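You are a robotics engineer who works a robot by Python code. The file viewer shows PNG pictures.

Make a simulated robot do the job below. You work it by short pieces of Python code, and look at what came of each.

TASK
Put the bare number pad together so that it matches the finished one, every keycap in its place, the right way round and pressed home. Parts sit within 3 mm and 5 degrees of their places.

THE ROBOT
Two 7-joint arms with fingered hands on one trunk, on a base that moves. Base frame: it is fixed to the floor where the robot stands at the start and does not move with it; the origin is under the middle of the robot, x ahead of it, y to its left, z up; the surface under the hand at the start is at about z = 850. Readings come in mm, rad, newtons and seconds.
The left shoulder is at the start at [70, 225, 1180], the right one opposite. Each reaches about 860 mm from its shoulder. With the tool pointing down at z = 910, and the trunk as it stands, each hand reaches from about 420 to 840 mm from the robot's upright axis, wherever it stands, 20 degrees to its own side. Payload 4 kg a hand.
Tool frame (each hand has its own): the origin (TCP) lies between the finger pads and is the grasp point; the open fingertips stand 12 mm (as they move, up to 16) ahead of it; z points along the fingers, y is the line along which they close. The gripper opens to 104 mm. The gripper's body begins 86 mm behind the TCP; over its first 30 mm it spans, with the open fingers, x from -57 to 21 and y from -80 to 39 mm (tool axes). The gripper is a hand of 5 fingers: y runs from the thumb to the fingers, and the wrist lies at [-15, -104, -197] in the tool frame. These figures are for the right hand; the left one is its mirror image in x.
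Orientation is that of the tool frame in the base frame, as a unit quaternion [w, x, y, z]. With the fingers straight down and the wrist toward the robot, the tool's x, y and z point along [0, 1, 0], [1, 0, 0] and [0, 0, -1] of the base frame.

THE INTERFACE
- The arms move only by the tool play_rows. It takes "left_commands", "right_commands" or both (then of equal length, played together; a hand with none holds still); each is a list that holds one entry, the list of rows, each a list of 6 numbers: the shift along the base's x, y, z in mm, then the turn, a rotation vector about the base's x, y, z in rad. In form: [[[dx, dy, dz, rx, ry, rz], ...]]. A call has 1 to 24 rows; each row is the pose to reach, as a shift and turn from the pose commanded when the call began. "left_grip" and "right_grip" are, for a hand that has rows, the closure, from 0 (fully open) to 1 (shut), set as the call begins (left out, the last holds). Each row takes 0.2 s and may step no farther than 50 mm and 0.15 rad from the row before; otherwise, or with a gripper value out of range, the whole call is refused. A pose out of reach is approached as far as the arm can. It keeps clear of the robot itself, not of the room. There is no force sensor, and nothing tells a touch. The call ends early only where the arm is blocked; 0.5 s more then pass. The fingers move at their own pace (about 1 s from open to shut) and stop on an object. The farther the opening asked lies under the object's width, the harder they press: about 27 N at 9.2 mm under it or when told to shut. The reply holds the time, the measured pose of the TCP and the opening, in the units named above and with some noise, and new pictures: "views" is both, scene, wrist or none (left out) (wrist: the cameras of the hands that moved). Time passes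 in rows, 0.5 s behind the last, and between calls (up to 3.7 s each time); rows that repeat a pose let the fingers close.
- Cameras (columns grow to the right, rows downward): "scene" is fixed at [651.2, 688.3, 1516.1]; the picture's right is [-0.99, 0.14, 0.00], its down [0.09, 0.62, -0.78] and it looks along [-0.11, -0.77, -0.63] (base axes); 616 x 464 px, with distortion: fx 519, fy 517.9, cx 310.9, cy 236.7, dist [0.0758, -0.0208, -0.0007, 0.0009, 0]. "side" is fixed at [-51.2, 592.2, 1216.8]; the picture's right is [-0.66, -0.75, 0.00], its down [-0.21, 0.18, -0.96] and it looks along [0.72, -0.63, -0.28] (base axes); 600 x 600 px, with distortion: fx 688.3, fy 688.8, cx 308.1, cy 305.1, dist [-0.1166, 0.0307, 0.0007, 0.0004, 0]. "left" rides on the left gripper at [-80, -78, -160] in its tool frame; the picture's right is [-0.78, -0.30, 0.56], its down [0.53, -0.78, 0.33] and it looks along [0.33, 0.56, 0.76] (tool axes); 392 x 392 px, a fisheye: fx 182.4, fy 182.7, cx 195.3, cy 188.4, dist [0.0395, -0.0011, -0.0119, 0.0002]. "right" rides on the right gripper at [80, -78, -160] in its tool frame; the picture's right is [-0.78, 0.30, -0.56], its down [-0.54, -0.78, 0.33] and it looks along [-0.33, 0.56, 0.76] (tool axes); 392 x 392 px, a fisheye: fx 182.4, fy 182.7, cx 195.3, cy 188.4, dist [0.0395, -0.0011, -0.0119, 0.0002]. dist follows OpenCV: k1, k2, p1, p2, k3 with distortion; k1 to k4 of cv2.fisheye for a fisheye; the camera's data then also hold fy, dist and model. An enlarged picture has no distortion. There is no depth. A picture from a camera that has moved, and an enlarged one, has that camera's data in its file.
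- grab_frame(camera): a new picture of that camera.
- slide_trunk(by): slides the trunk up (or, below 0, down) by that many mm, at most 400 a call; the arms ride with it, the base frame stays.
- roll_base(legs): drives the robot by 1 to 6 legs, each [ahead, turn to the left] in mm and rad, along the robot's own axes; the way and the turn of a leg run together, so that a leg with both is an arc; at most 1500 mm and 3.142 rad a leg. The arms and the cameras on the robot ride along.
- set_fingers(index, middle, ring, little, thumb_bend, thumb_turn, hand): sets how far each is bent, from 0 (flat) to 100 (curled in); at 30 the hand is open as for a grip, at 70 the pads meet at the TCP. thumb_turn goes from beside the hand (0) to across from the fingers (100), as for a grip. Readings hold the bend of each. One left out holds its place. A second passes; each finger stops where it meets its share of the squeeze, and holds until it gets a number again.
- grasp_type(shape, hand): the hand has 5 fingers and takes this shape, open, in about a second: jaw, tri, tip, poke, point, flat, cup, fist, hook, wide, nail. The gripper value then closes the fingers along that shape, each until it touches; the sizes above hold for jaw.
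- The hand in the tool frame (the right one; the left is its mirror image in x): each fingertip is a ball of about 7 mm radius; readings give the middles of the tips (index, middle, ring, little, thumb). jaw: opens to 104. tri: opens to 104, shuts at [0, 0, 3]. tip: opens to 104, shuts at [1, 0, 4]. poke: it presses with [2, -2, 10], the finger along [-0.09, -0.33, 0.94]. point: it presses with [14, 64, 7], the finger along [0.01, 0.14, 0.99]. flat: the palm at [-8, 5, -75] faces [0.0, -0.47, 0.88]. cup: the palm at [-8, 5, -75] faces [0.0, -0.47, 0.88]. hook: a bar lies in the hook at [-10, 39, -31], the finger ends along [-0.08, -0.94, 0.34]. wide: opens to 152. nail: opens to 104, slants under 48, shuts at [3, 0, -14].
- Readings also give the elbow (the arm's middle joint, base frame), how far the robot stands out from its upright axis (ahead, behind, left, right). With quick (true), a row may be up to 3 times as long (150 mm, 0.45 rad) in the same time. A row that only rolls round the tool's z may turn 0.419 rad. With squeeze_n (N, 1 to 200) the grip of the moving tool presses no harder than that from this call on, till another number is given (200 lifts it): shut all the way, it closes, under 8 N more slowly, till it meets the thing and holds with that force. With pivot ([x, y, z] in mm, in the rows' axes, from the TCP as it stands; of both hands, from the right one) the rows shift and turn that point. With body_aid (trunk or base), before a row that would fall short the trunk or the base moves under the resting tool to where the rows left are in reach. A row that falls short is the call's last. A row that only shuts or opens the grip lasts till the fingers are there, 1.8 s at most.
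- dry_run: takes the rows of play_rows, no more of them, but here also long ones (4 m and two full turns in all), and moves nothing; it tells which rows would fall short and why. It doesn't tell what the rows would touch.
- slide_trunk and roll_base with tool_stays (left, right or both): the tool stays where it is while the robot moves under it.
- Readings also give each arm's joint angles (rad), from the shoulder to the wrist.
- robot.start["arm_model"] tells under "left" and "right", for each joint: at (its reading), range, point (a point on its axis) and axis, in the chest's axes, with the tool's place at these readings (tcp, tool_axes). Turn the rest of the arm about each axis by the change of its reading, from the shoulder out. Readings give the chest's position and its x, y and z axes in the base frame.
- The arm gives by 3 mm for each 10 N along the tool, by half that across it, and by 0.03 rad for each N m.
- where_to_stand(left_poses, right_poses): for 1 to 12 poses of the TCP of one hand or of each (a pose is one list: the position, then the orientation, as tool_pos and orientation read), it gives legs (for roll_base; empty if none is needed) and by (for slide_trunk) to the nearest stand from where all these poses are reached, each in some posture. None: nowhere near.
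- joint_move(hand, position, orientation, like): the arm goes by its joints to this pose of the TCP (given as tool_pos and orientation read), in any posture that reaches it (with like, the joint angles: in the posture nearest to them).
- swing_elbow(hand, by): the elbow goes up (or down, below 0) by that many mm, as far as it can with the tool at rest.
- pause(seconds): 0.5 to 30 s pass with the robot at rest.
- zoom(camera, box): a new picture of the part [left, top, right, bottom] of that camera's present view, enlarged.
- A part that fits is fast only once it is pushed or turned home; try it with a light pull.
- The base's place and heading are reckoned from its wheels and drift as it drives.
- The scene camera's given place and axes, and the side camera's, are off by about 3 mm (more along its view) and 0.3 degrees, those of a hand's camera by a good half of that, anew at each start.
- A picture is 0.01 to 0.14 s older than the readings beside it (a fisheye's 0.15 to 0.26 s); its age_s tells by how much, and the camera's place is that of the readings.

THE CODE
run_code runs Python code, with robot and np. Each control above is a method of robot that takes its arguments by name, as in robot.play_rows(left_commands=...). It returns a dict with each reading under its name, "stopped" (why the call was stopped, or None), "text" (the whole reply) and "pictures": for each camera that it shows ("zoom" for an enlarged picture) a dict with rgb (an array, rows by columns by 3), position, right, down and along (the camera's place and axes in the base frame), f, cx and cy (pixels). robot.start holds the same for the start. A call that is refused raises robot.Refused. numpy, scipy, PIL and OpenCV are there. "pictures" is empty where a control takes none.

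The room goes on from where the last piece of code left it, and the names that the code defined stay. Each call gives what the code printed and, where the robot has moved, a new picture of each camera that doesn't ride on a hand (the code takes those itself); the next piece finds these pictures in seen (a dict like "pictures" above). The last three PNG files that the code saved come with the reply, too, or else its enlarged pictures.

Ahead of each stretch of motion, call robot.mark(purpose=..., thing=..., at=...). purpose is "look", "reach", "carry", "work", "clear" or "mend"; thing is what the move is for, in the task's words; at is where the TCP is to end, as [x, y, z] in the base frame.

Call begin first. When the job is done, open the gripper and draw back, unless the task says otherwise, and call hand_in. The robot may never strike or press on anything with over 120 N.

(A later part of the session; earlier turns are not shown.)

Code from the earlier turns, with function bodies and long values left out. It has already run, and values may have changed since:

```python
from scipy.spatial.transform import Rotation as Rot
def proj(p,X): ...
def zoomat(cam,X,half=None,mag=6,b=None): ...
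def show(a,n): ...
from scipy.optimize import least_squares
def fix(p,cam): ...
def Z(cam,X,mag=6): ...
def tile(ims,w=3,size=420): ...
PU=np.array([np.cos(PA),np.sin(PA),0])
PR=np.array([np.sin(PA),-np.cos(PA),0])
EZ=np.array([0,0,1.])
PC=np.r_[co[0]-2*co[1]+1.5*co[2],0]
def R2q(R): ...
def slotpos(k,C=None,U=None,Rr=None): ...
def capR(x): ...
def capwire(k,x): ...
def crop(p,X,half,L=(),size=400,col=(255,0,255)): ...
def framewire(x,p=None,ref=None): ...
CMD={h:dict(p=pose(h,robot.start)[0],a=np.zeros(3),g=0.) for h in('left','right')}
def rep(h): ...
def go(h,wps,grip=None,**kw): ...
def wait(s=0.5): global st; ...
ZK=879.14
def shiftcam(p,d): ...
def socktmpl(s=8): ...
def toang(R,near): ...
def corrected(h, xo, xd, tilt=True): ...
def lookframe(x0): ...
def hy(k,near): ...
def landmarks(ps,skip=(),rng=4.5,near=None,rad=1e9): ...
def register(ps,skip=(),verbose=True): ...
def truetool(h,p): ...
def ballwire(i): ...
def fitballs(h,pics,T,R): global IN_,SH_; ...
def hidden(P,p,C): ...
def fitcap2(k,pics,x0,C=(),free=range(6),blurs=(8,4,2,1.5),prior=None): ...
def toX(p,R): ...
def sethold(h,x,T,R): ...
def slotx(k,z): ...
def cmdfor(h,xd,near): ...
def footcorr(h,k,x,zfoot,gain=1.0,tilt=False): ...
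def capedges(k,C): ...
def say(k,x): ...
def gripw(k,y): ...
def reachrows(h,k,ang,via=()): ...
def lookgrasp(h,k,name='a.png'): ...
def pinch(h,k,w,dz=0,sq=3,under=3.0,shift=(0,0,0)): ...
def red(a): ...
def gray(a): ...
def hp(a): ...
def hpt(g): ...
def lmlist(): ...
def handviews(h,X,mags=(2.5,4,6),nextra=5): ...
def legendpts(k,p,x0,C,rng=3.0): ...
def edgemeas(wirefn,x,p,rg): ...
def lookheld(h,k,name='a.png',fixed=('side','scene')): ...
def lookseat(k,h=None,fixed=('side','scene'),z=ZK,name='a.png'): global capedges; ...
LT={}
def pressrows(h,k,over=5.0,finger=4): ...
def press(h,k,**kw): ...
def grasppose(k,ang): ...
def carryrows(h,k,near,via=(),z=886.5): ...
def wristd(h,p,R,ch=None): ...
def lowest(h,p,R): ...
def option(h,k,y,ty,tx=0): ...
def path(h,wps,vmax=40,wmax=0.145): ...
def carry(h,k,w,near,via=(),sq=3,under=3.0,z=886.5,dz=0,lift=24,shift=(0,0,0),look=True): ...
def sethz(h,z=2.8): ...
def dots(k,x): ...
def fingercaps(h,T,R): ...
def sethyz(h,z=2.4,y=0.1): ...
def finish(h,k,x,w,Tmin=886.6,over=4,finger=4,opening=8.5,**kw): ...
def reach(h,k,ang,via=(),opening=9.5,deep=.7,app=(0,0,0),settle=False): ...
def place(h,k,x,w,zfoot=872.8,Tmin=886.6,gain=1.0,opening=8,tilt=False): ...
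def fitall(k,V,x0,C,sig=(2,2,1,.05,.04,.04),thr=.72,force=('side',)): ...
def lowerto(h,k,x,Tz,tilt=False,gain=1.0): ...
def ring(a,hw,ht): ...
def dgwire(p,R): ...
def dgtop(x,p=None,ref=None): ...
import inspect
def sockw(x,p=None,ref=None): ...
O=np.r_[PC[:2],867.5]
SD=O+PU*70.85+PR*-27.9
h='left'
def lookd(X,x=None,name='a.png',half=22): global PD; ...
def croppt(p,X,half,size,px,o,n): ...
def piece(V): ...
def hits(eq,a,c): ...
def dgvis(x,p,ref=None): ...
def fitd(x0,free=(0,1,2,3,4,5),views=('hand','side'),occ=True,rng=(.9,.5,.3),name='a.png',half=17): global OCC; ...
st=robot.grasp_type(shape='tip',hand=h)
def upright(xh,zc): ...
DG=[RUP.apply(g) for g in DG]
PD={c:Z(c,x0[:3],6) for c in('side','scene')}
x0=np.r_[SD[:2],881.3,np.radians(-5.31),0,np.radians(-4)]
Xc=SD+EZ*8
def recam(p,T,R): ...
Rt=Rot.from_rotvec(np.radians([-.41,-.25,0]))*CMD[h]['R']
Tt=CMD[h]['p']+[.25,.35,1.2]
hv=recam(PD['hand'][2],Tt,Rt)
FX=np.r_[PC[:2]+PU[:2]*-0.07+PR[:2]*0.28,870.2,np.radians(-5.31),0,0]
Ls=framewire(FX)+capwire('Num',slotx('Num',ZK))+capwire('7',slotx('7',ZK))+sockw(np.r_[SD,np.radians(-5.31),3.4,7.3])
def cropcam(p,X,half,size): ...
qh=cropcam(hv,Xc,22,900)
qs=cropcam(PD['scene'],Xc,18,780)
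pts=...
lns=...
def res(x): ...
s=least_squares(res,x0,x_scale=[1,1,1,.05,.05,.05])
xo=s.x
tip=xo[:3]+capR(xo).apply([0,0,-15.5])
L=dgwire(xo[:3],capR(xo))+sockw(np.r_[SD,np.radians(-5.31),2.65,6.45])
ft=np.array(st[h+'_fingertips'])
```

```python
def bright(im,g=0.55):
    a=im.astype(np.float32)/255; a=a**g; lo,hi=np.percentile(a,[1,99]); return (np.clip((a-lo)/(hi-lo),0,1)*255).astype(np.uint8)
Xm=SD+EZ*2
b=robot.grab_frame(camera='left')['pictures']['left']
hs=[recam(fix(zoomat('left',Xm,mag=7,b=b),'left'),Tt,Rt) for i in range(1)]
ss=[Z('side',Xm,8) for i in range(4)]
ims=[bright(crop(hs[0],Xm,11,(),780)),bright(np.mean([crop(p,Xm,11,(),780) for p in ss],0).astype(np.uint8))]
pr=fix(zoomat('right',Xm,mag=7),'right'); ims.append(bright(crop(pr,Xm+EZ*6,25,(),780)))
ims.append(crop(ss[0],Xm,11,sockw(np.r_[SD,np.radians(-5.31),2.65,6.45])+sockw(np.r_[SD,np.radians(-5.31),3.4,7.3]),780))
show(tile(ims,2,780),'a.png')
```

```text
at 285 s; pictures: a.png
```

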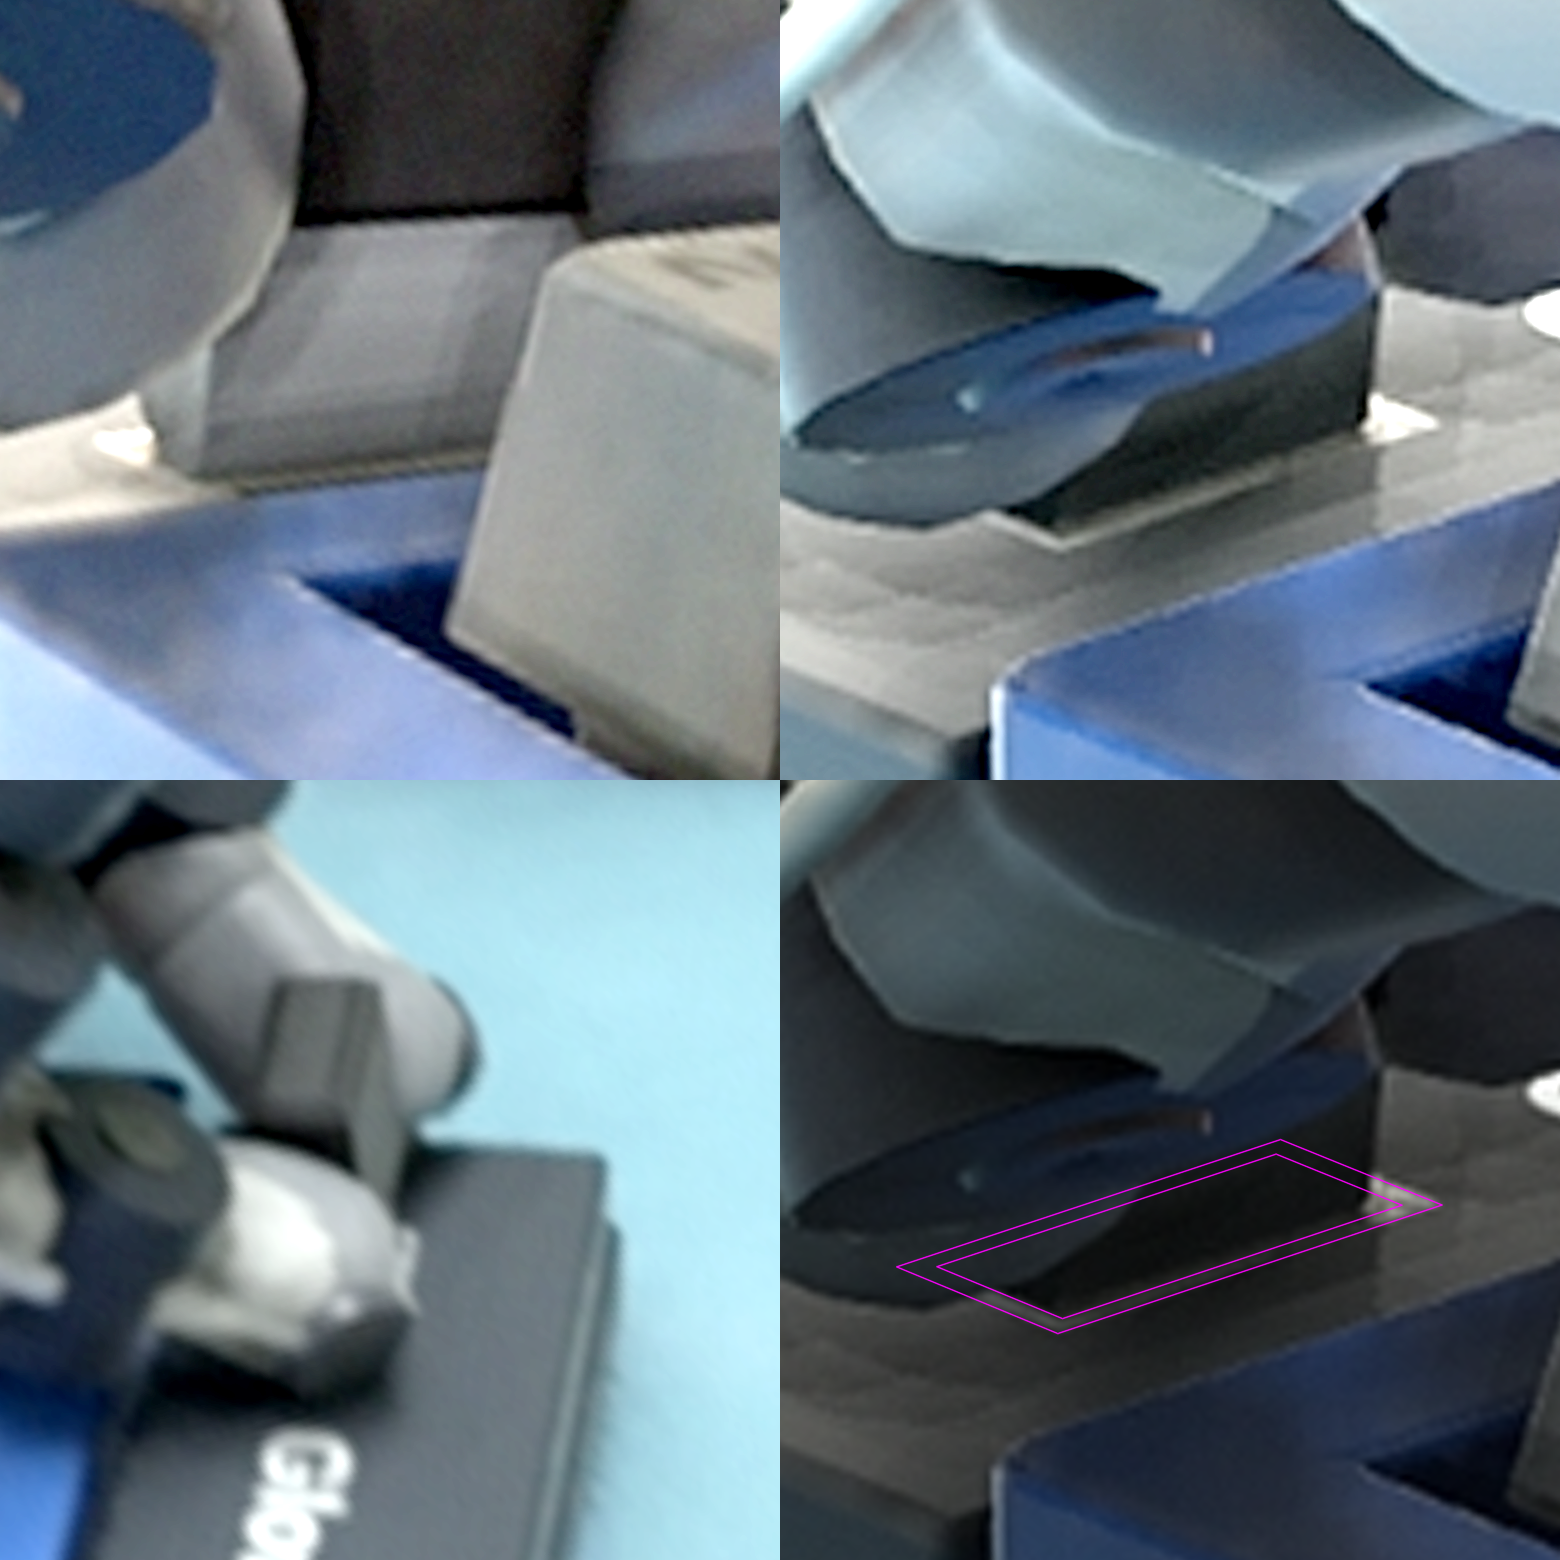

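```python
robot.mark(purpose='mend',thing='USB plug',at=CMD[h]['p'].round().tolist())
p=CMD[h]['p']+PU*1.4+PR*0.9+EZ*0.2
go(h,[(p,None,0.9)]); wait()
def mouth(xw,name='a.png'):
    global hv,PD
    Rt=Rot.from_rotvec(np.radians([-.41,-.25,0]))*CMD[h]['R']; Tt=CMD[h]['p']+[.25,.35,1.2]
    Xc=SD+EZ*9
    hv=recam(fix(zoomat('left',Xc,mag=6),'left'),Tt,Rt); PD={c:Z(c,Xc,7) for c in('side','scene')}; PD['hand']=[hv]*3
    L=dgwire(xw[:3],capR(xw))
    show(tile([bright(crop(p,Xc,16,(),520),.7) for p in(hv,PD['side'],PD['scene'])]+[crop(p,Xc,16,L+(framewire(FX) if p is hv else []),520) for p in(hv,PD['side'],PD['scene'])],3,520),name)
xw=np.r_[SD[:2],881.5,np.radians(-5.31),0,0]
mouth(xw)
```

```text
left t 285.9 [541.2 -56.  879.8] err [1.  1.  0.3] [-0.35 -0.27 -0.02] w 9.9 idx [-0.4 10.   4.7] th [ -1.7 -11.7   2.4]
at 286 s; pictures: scene, side, a.png
```

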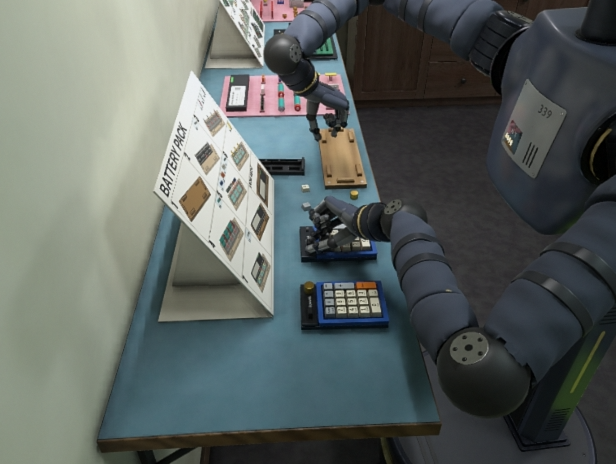

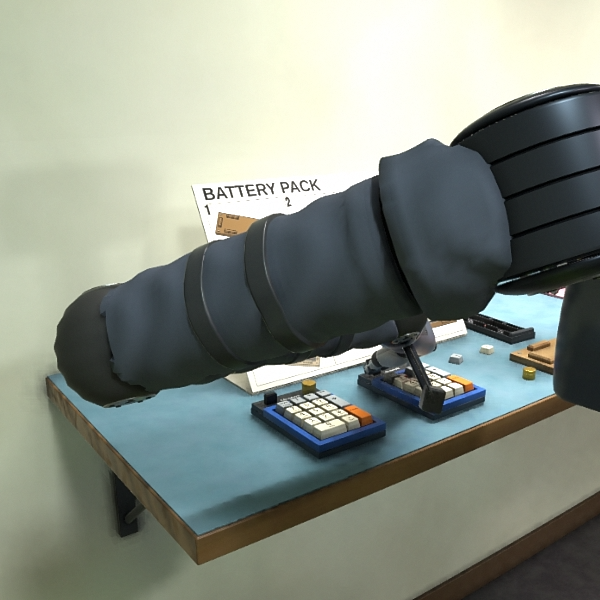

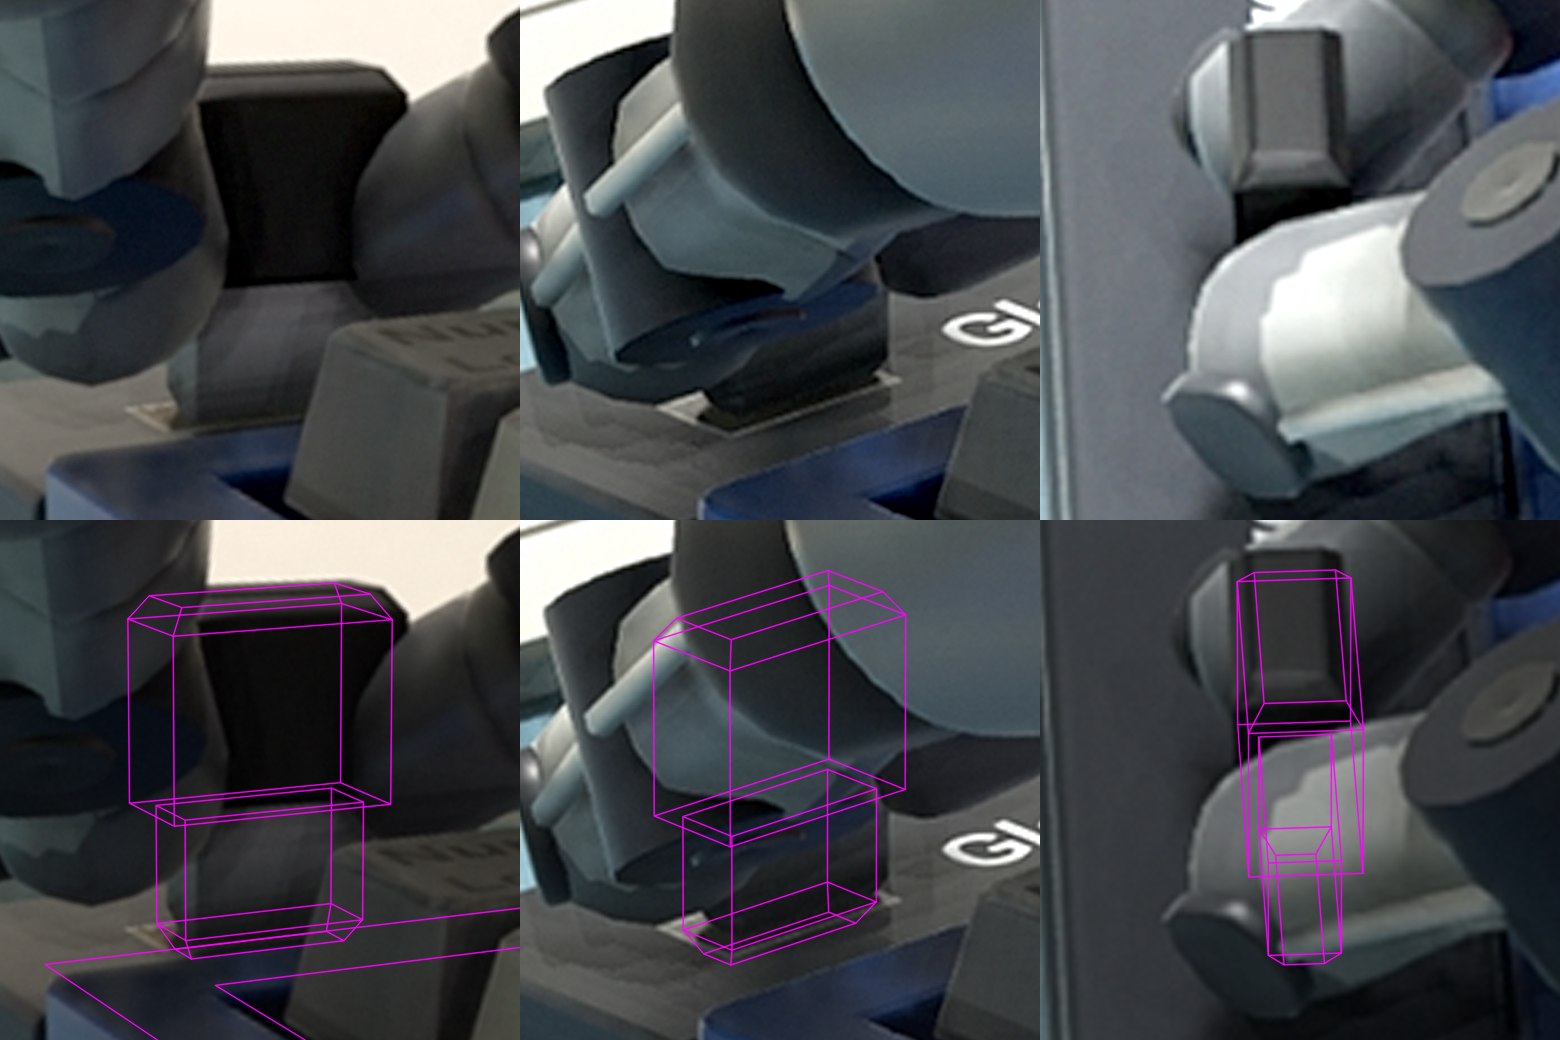

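```python
LT[h]=(CMD[h]['p']+[.25,.35,1.2],Rot.from_rotvec(np.radians([-.41,-.25,0]))*CMD[h]['R'])
_fc=fingercaps
def fingercaps2(h,T,R):
    C=_fc(h,T,R); ft=np.array(st[h+'_fingertips'][4])
    C+=[(R.apply(ft+[0,-12,-20])+T,12),(R.apply(ft+[0,-16,-35])+T,13)]
    C+=[(slotpos('Num')+EZ*z+PR*r+PU*u,4.5) for z in(871,875) for r in(-3.5,3) for u in(-3,3.5)]
    return C
fingercaps=fingercaps2
x0=xw.copy(); x0[:3]+=PU*0.6+PR*1.0+EZ*0.9
xo=fitd(x0,views=('hand','side','scene'),rng=(.6,.4,.3),half=15)
fingercaps=_fc
tip=xo[:3]+capR(xo).apply([0,0,-15.5]); print('tip u %.2f r %.2f z %.2f'%((tip-O)@PU,(tip-O)@PR,tip[2]))
L=dgwire(xo[:3],capR(xo))[-16:]
show(tile([bright(crop(p,SD+EZ*2,10,(),700),.6) for p in(hv,PD['side'])]+[bright(crop(p,SD+EZ*2,10,L,700),.6) for p in(hv,PD['side'])],2,700),'b.png')
```

```text
plug u 71.40 r -26.08 z 881.87 ang [-6.8  3.8  0.4] 49 0.09
tip u 71.19 r -27.08 z 866.41
at 286 s; pictures: a.png, b.png
```

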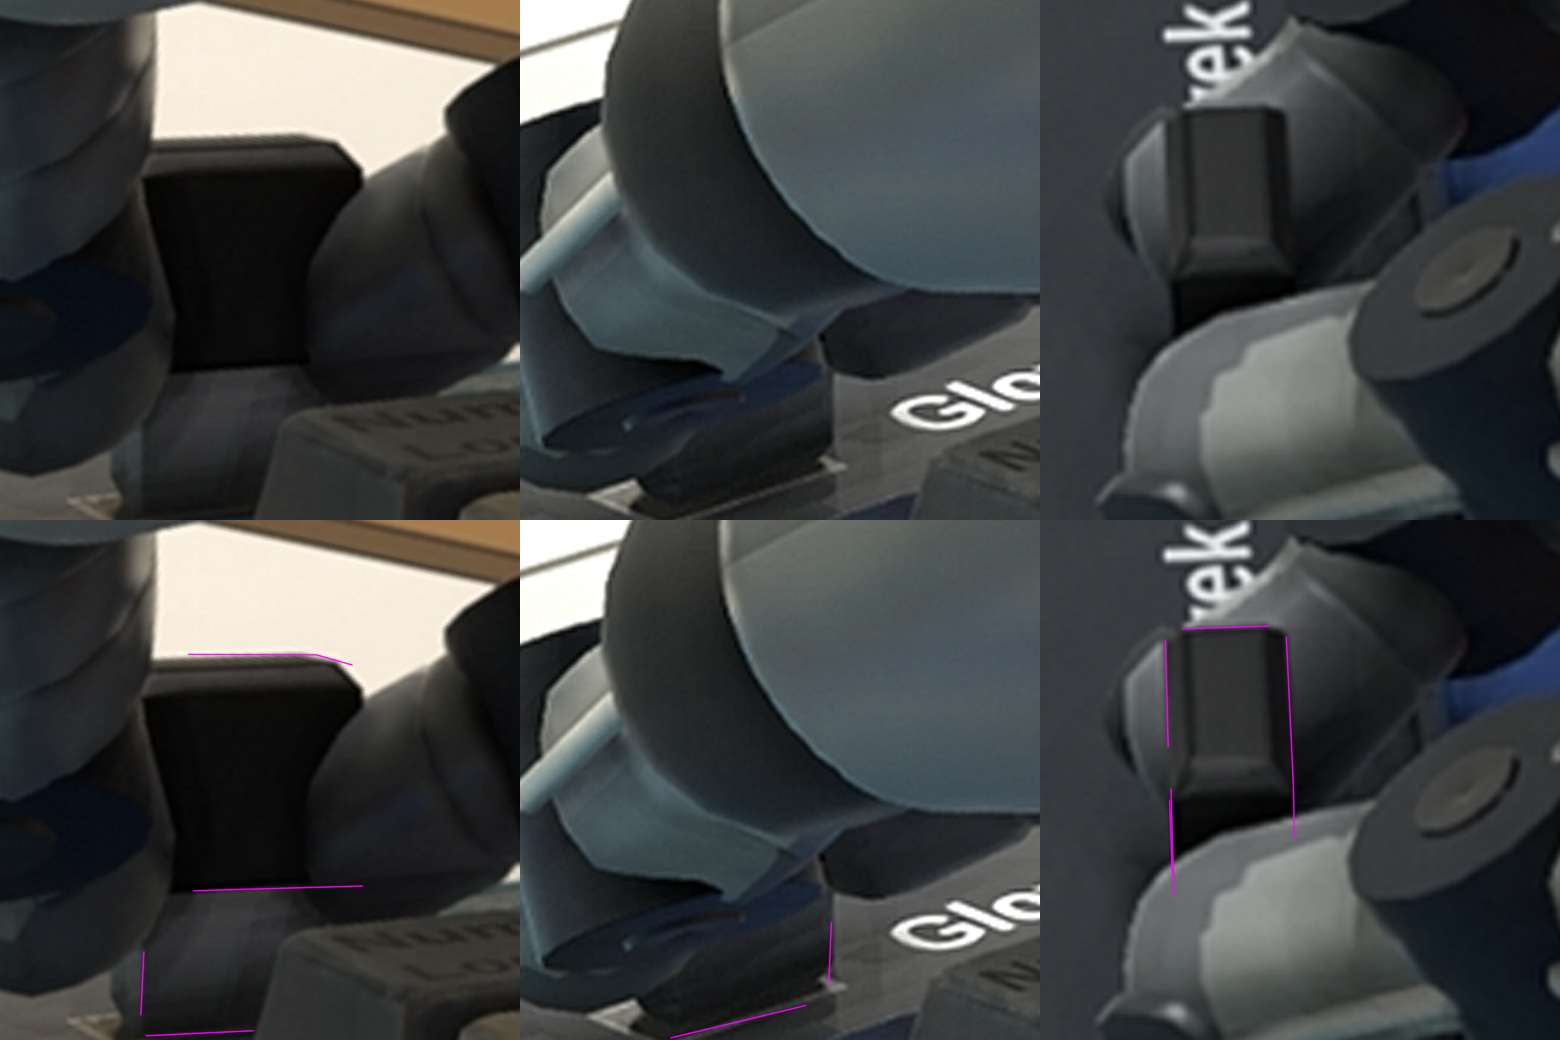

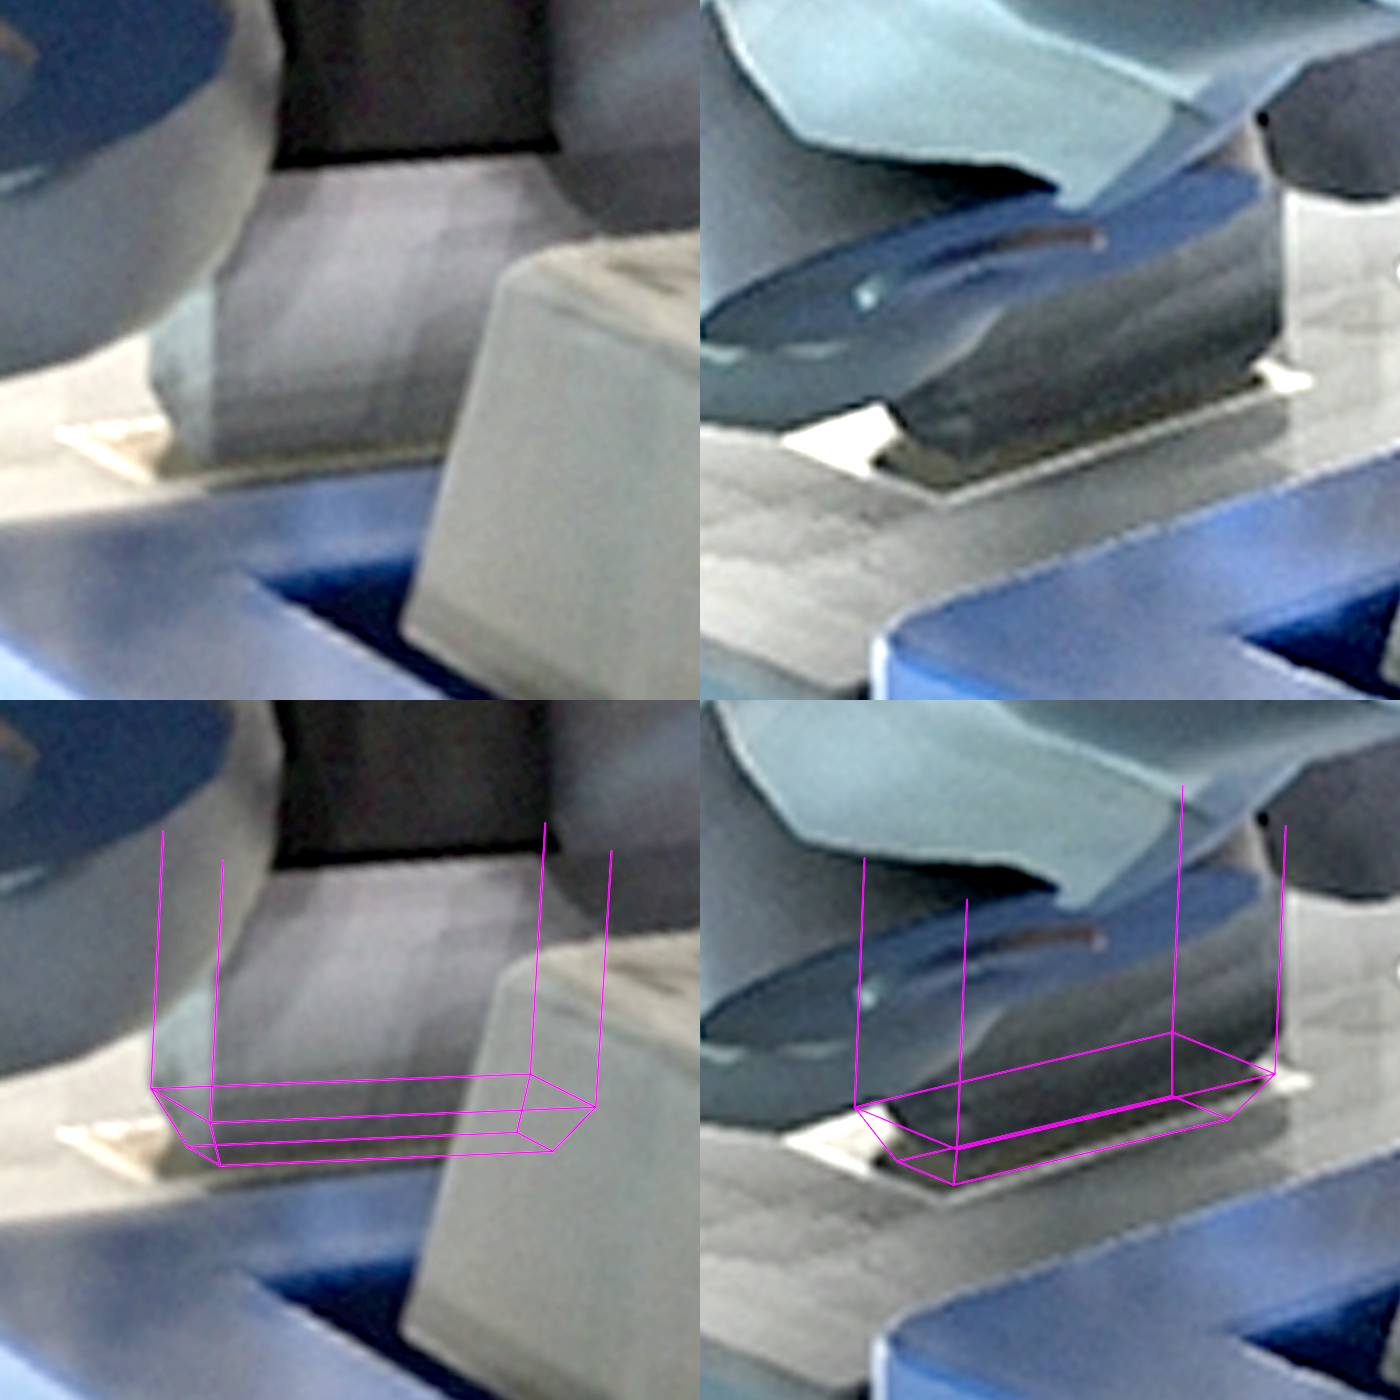

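```python
p=CMD[h]['p']-PR*0.7-EZ*0.7
go(h,[(p,None)]); wait()
def mouth2(name='b.png'):
    show(tile([bright(crop(p,SD+EZ*2,10,(),700),.6) for p in(hv,PD['side'])],2,700),name)
mouth(xw); mouth2()
```

```text
left t 287.1 [541.3 -55.9 878.3] err [ 1.   0.4 -0.5] [-0.35 -0.27 -0.02] w 5.8 idx [-0.8 10.7  3.6] th [ -0.9 -12.1   2.8]
at 288 s; pictures: scene, side, a.png, b.png
```

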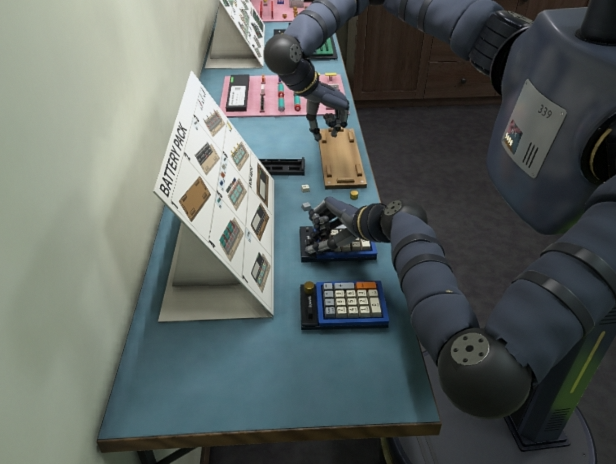

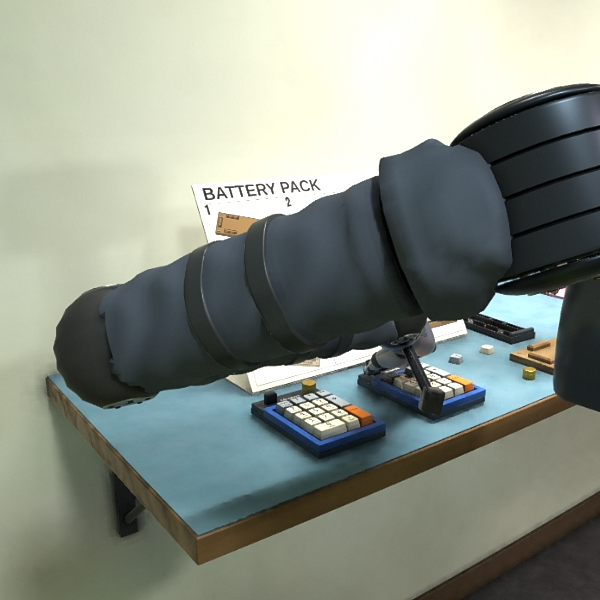

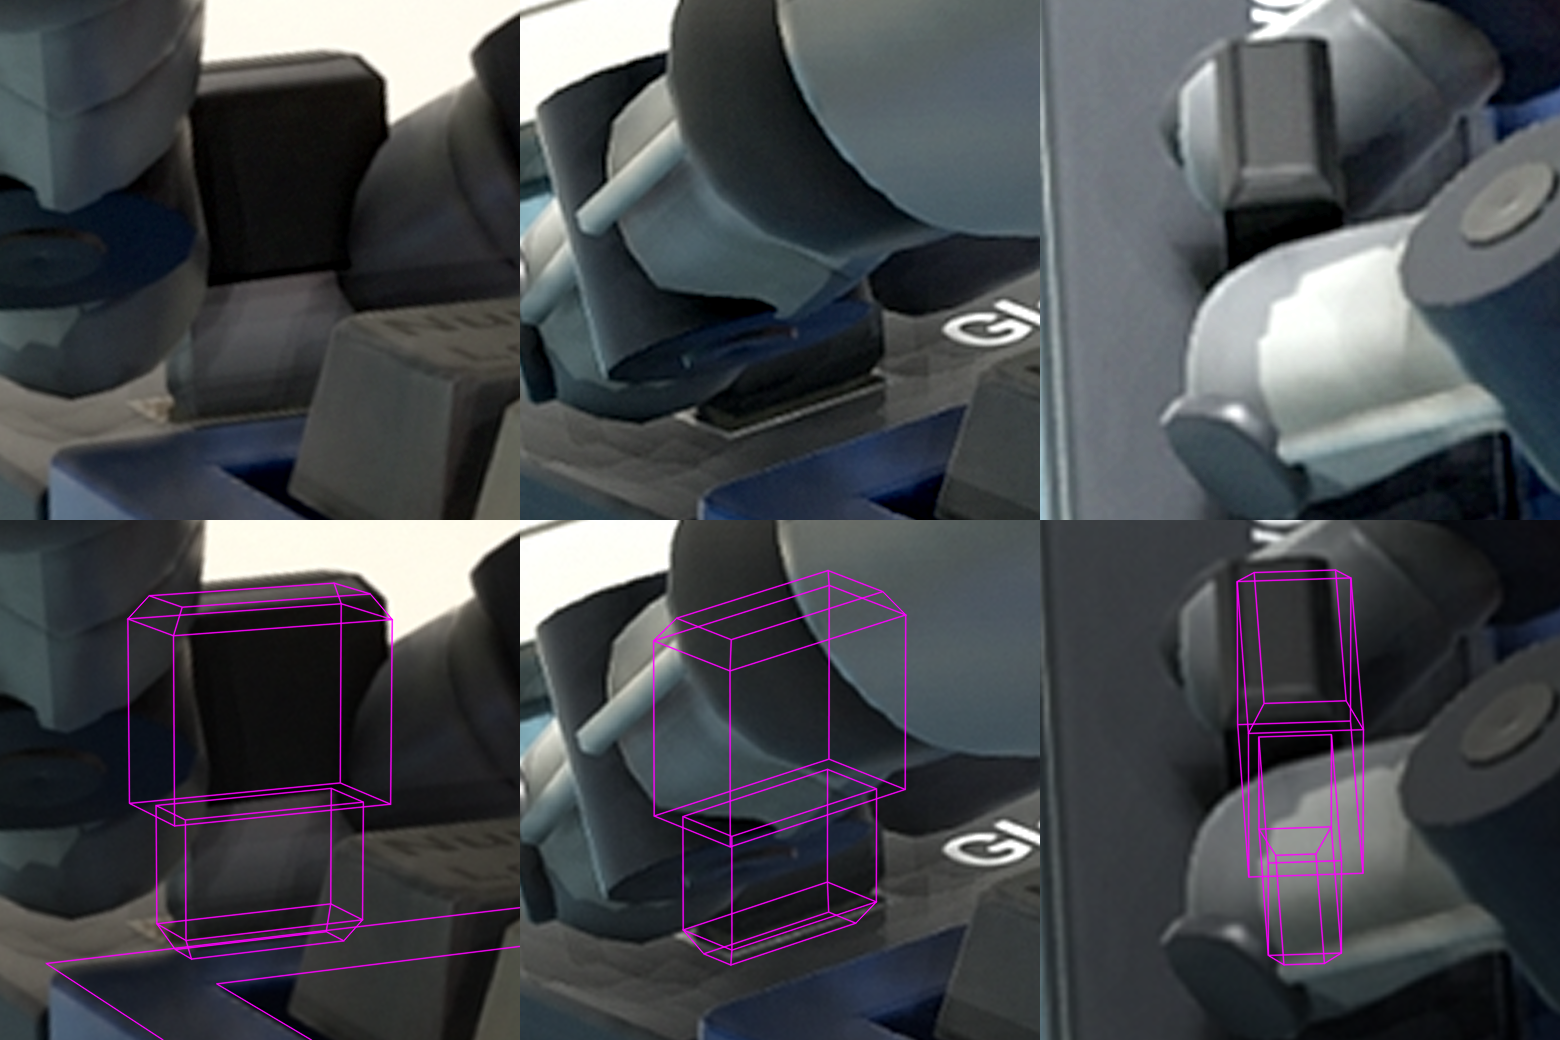

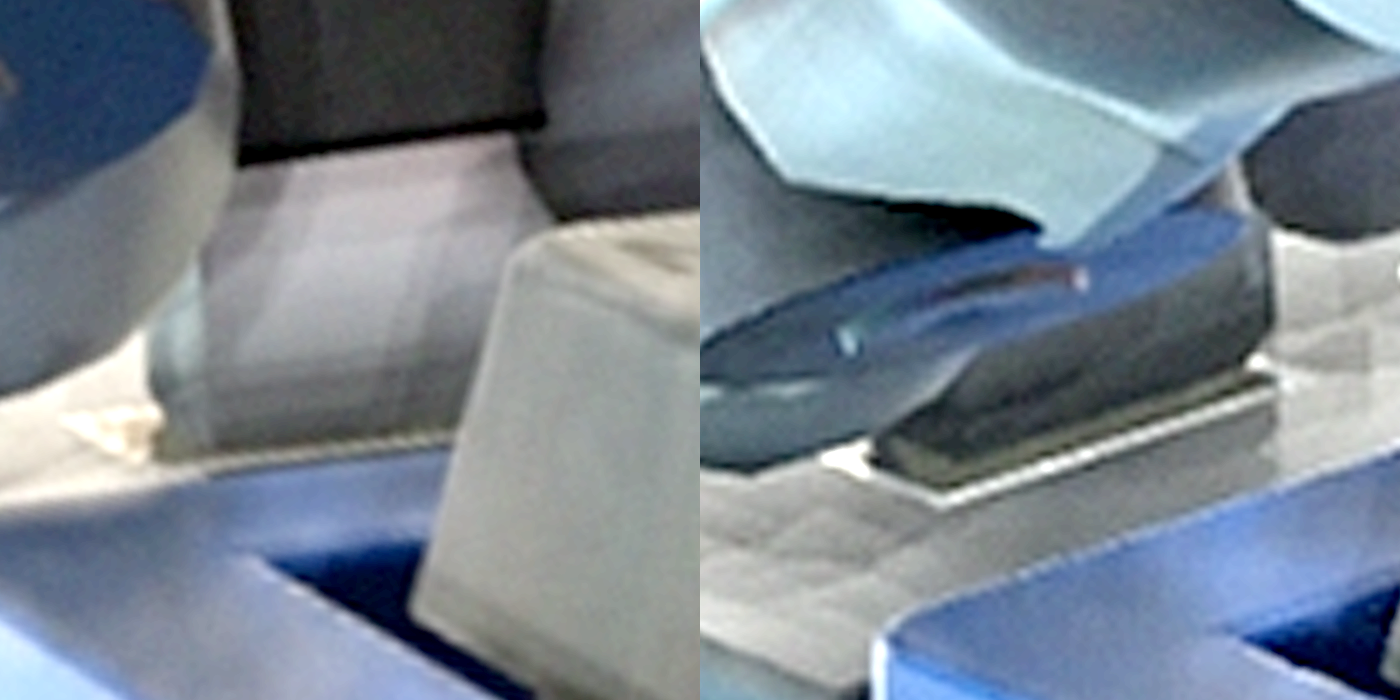

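```python
go(h,[(CMD[h]['p'],None)],grip=17); wait(); rep(h)
mouth(xw); mouth2()
```

```text
left t 288.7 [541.4 -55.9 878.2] err [ 1.1  0.4 -0.6] [-0.35 -0.27 -0.02] w 15.3 idx [ 0.3 16.5  3.5] th [ -0.1 -16.8   2.8]
left t 289.2 [541.4 -55.9 878.2] err [ 1.1  0.4 -0.6] [-0.35 -0.27 -0.02] w 15.3 idx [ 0.3 16.5  3.5] th [ -0.1 -16.8   2.8]
at 289 s; pictures: scene, side, a.png, b.png
```

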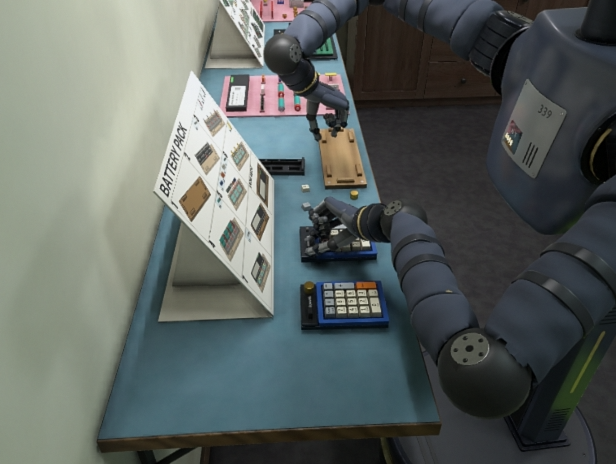

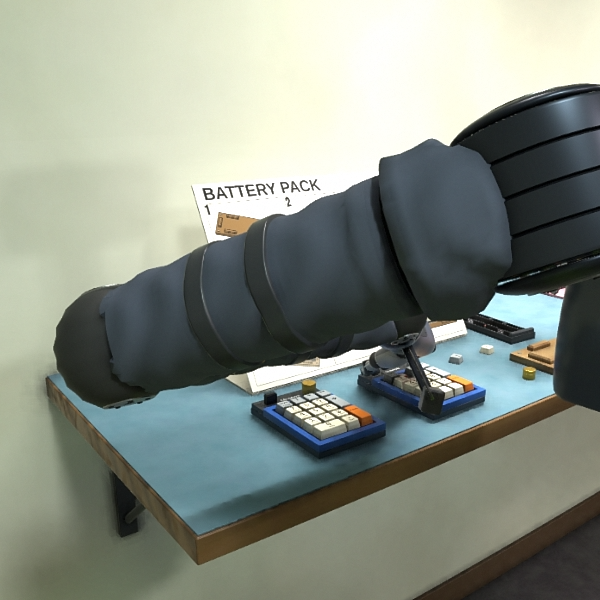

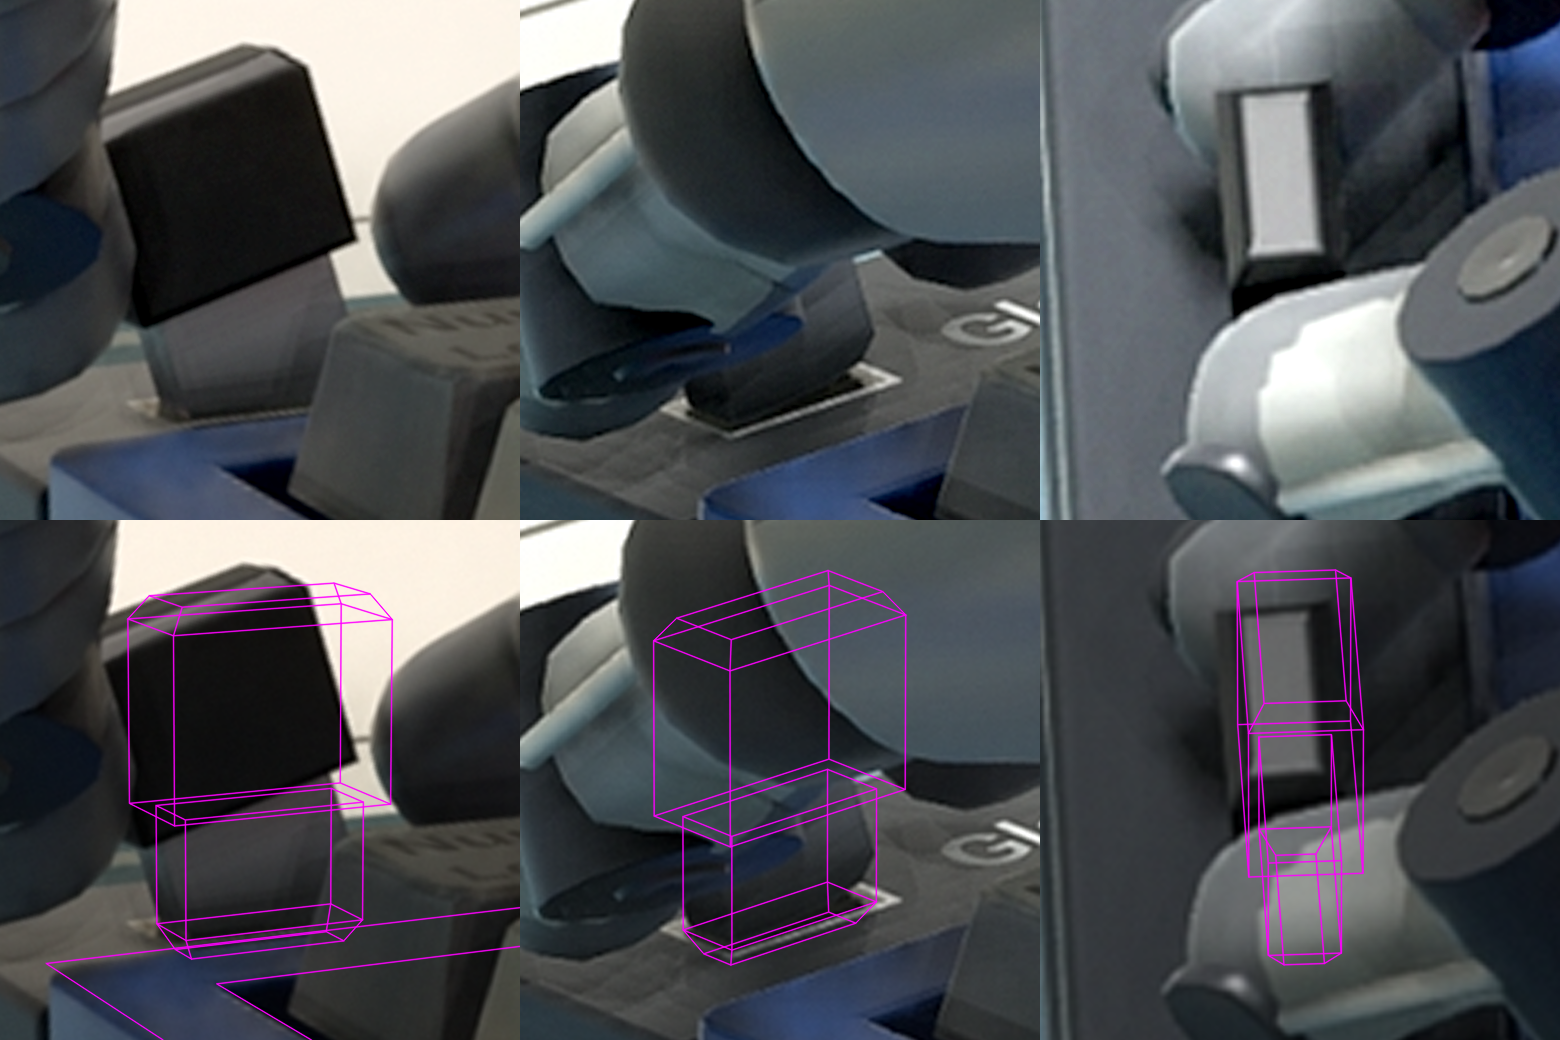

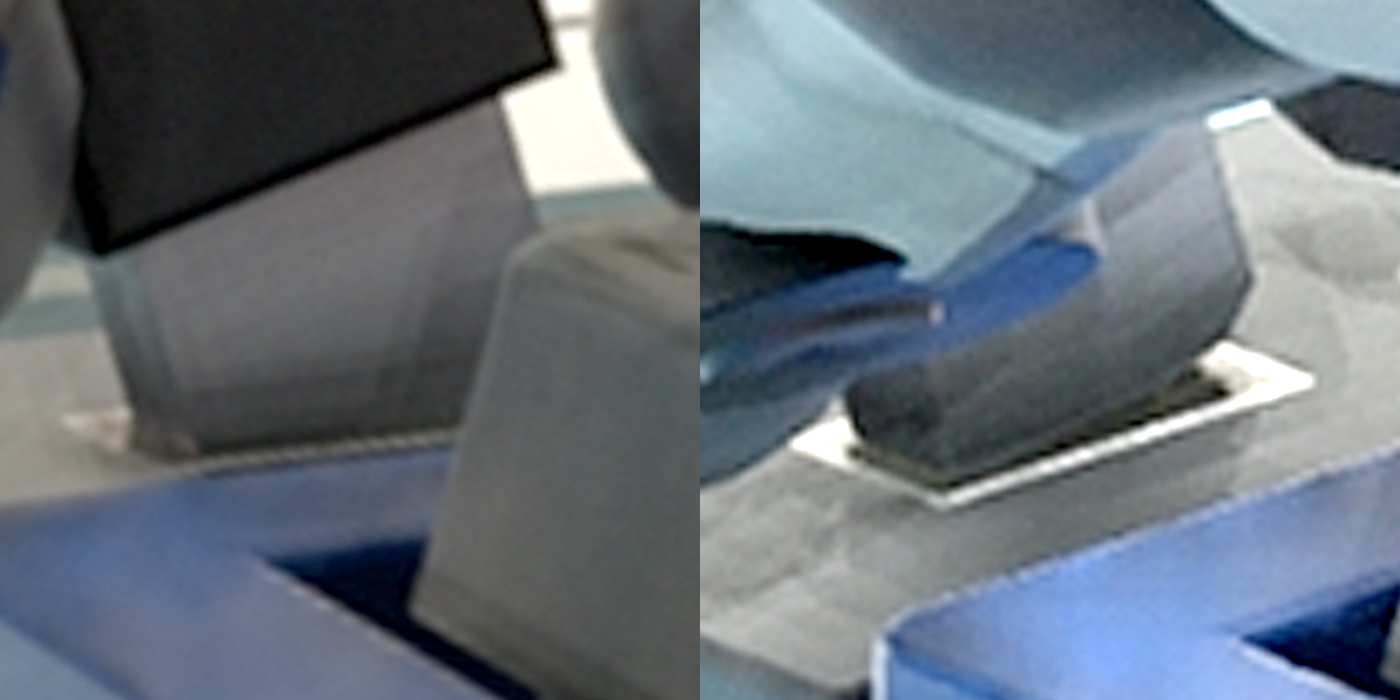

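```python
LT[h]=(CMD[h]['p']+[.25,.35,1.2],Rot.from_rotvec(np.radians([-.41,-.25,0]))*CMD[h]['R'])
Xc=SD+EZ*9
q1=cropcam(hv,Xc,16,520); q2=cropcam(PD['scene'],Xc,16,520); q3=cropcam(hv,SD+EZ*2,10,700); q4=cropcam(PD['side'],SD+EZ*2,10,700)
pts=[(q1,(2.5,-6.25,6.5),(247,44)),(q1,(-3.5,-7.25,5),(309,68)),(q1,(-3.5,-7.25,-6.5),(357,239)),(q1,(-3.5,7.25,-6.5),(144,327)),(q1,(-3.5,7.25,5),(103,148)),
     (q2,(2.5,-6.25,6.5),(1241-1040,95)),(q2,(-2.5,-6.25,6.5),(1311-1040,91)),(q2,(2.5,6.25,6.5),(1250-1040,255)),(q2,(-2.5,6.25,6.5),(1323-1040,252)),
     (q4,(-2.25,-6,-14),(553,280)),(q4,(-1.25,-5.2,-15.5),(528,335))]
lns=[]
s=least_squares(res,np.r_[SD[:2]+[0.5,3],882,np.radians(-5.31),np.radians(-16),0],x_scale=[1,1,1,.05,.05,.05]); xo=s.x; print(s.fun.round(0))
def sayd(xo):
    tip=xo[:3]+capR(xo).apply([0,0,-15.5]); ax=capR(xo).apply([0,0,1])
    print('body u %.2f r %.2f z %.2f'%((xo[:3]-O)@PU,(xo[:3]-O)@PR,xo[2]),'yaw %.1f lean u %.1f r %.1f'%(np.degrees(xo[3]),np.degrees(ax@PU),np.degrees(ax@PR)),'tip du %.2f dr %.2f dz %.2f'%((tip-SD)@PU,(tip-SD)@PR,tip[2]-867.5))
sayd(xo)
for g in (DG[4],DG[5]):
    P=capR(xo).apply(g)+xo[:3]-SD; print(np.c_[P@PU,P@PR,P[:,2]].round(2))
L=dgwire(xo[:3],capR(xo))+sockw(np.r_[SD,np.radians(-5.31),2.65,6.45])
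show(tile([crop(p,Xc,16,L,600) for p in(hv,PD['side'],PD['scene'])],3,600),'a.png')
ft=np.array(st[h+'_fingertips']); Tt,Rt=LT[h]
for i in(0,4):
    b=Rt.apply(ft[i])+Tt; print(capR(xo).inv().apply(b-xo[:3]).round(1),((b-SD)@PU).round(1),((b-SD)@PR).round(1),b[2].round(1))
```

```text
[-1. -6. -1. -3.  2.  1.  8.  1. -7.  2. -6. -7.  5. -8. -5.  4.  5.  3.
  2.  6. -4. -0.]
body u 72.02 r -31.12 z 881.73 yaw -5.2 lean u 1.8 r -16.6 tip du 0.67 dr 1.28 dz -0.59
[[-1.57 -4.91 -0.83]
 [-1.49  6.58  2.66]
 [ 3.01  6.59  2.51]
 [ 2.93 -4.89 -0.97]]
[[-0.61 -3.7  -2.06]
 [-0.55  6.25  0.96]
 [ 1.95  6.26  0.88]
 [ 1.89 -3.69 -2.14]]
[ -1.7 -17.6  -8.9] -0.7 16.1 878.4
[-2.2 14.5  0.3] -1.1 -17.2 877.9
at 289 s; pictures: a.png
```

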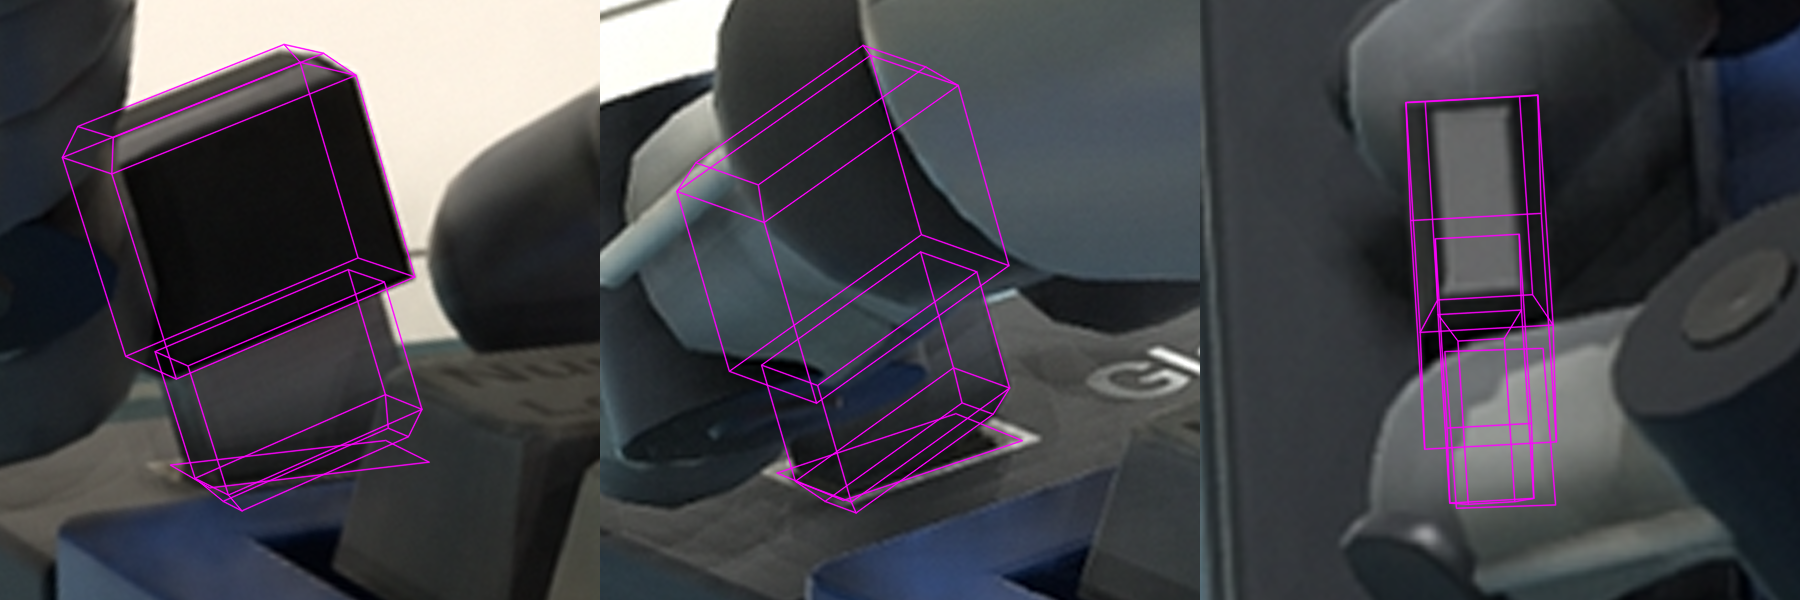

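```python
p=CMD[h]['p']
robot.mark(purpose='mend',thing='USB plug',at=(p+EZ*7).round().tolist())
go(h,[(p+PU*1.4+PR*0.6+EZ*1.5,None),(p+PU*1.5+PR*1.2+EZ*6.8,None,2)]); wait(); rep(h)
mouth(xw); mouth2()
```

```text
left t 290.3 [543.4 -56.5 885.7] err [1.7 1.2 0.1] [-0.35 -0.27 -0.02] w 15.3 idx [ 0.3 16.5  3.5] th [ -0.1 -16.8   2.8]
left t 290.8 [543.4 -56.5 885.7] err [1.7 1.2 0.1] [-0.35 -0.27 -0.02] w 15.3 idx [ 0.3 16.5  3.5] th [ -0.1 -16.8   2.8]
at 291 s; pictures: scene, side, a.png, b.png
```

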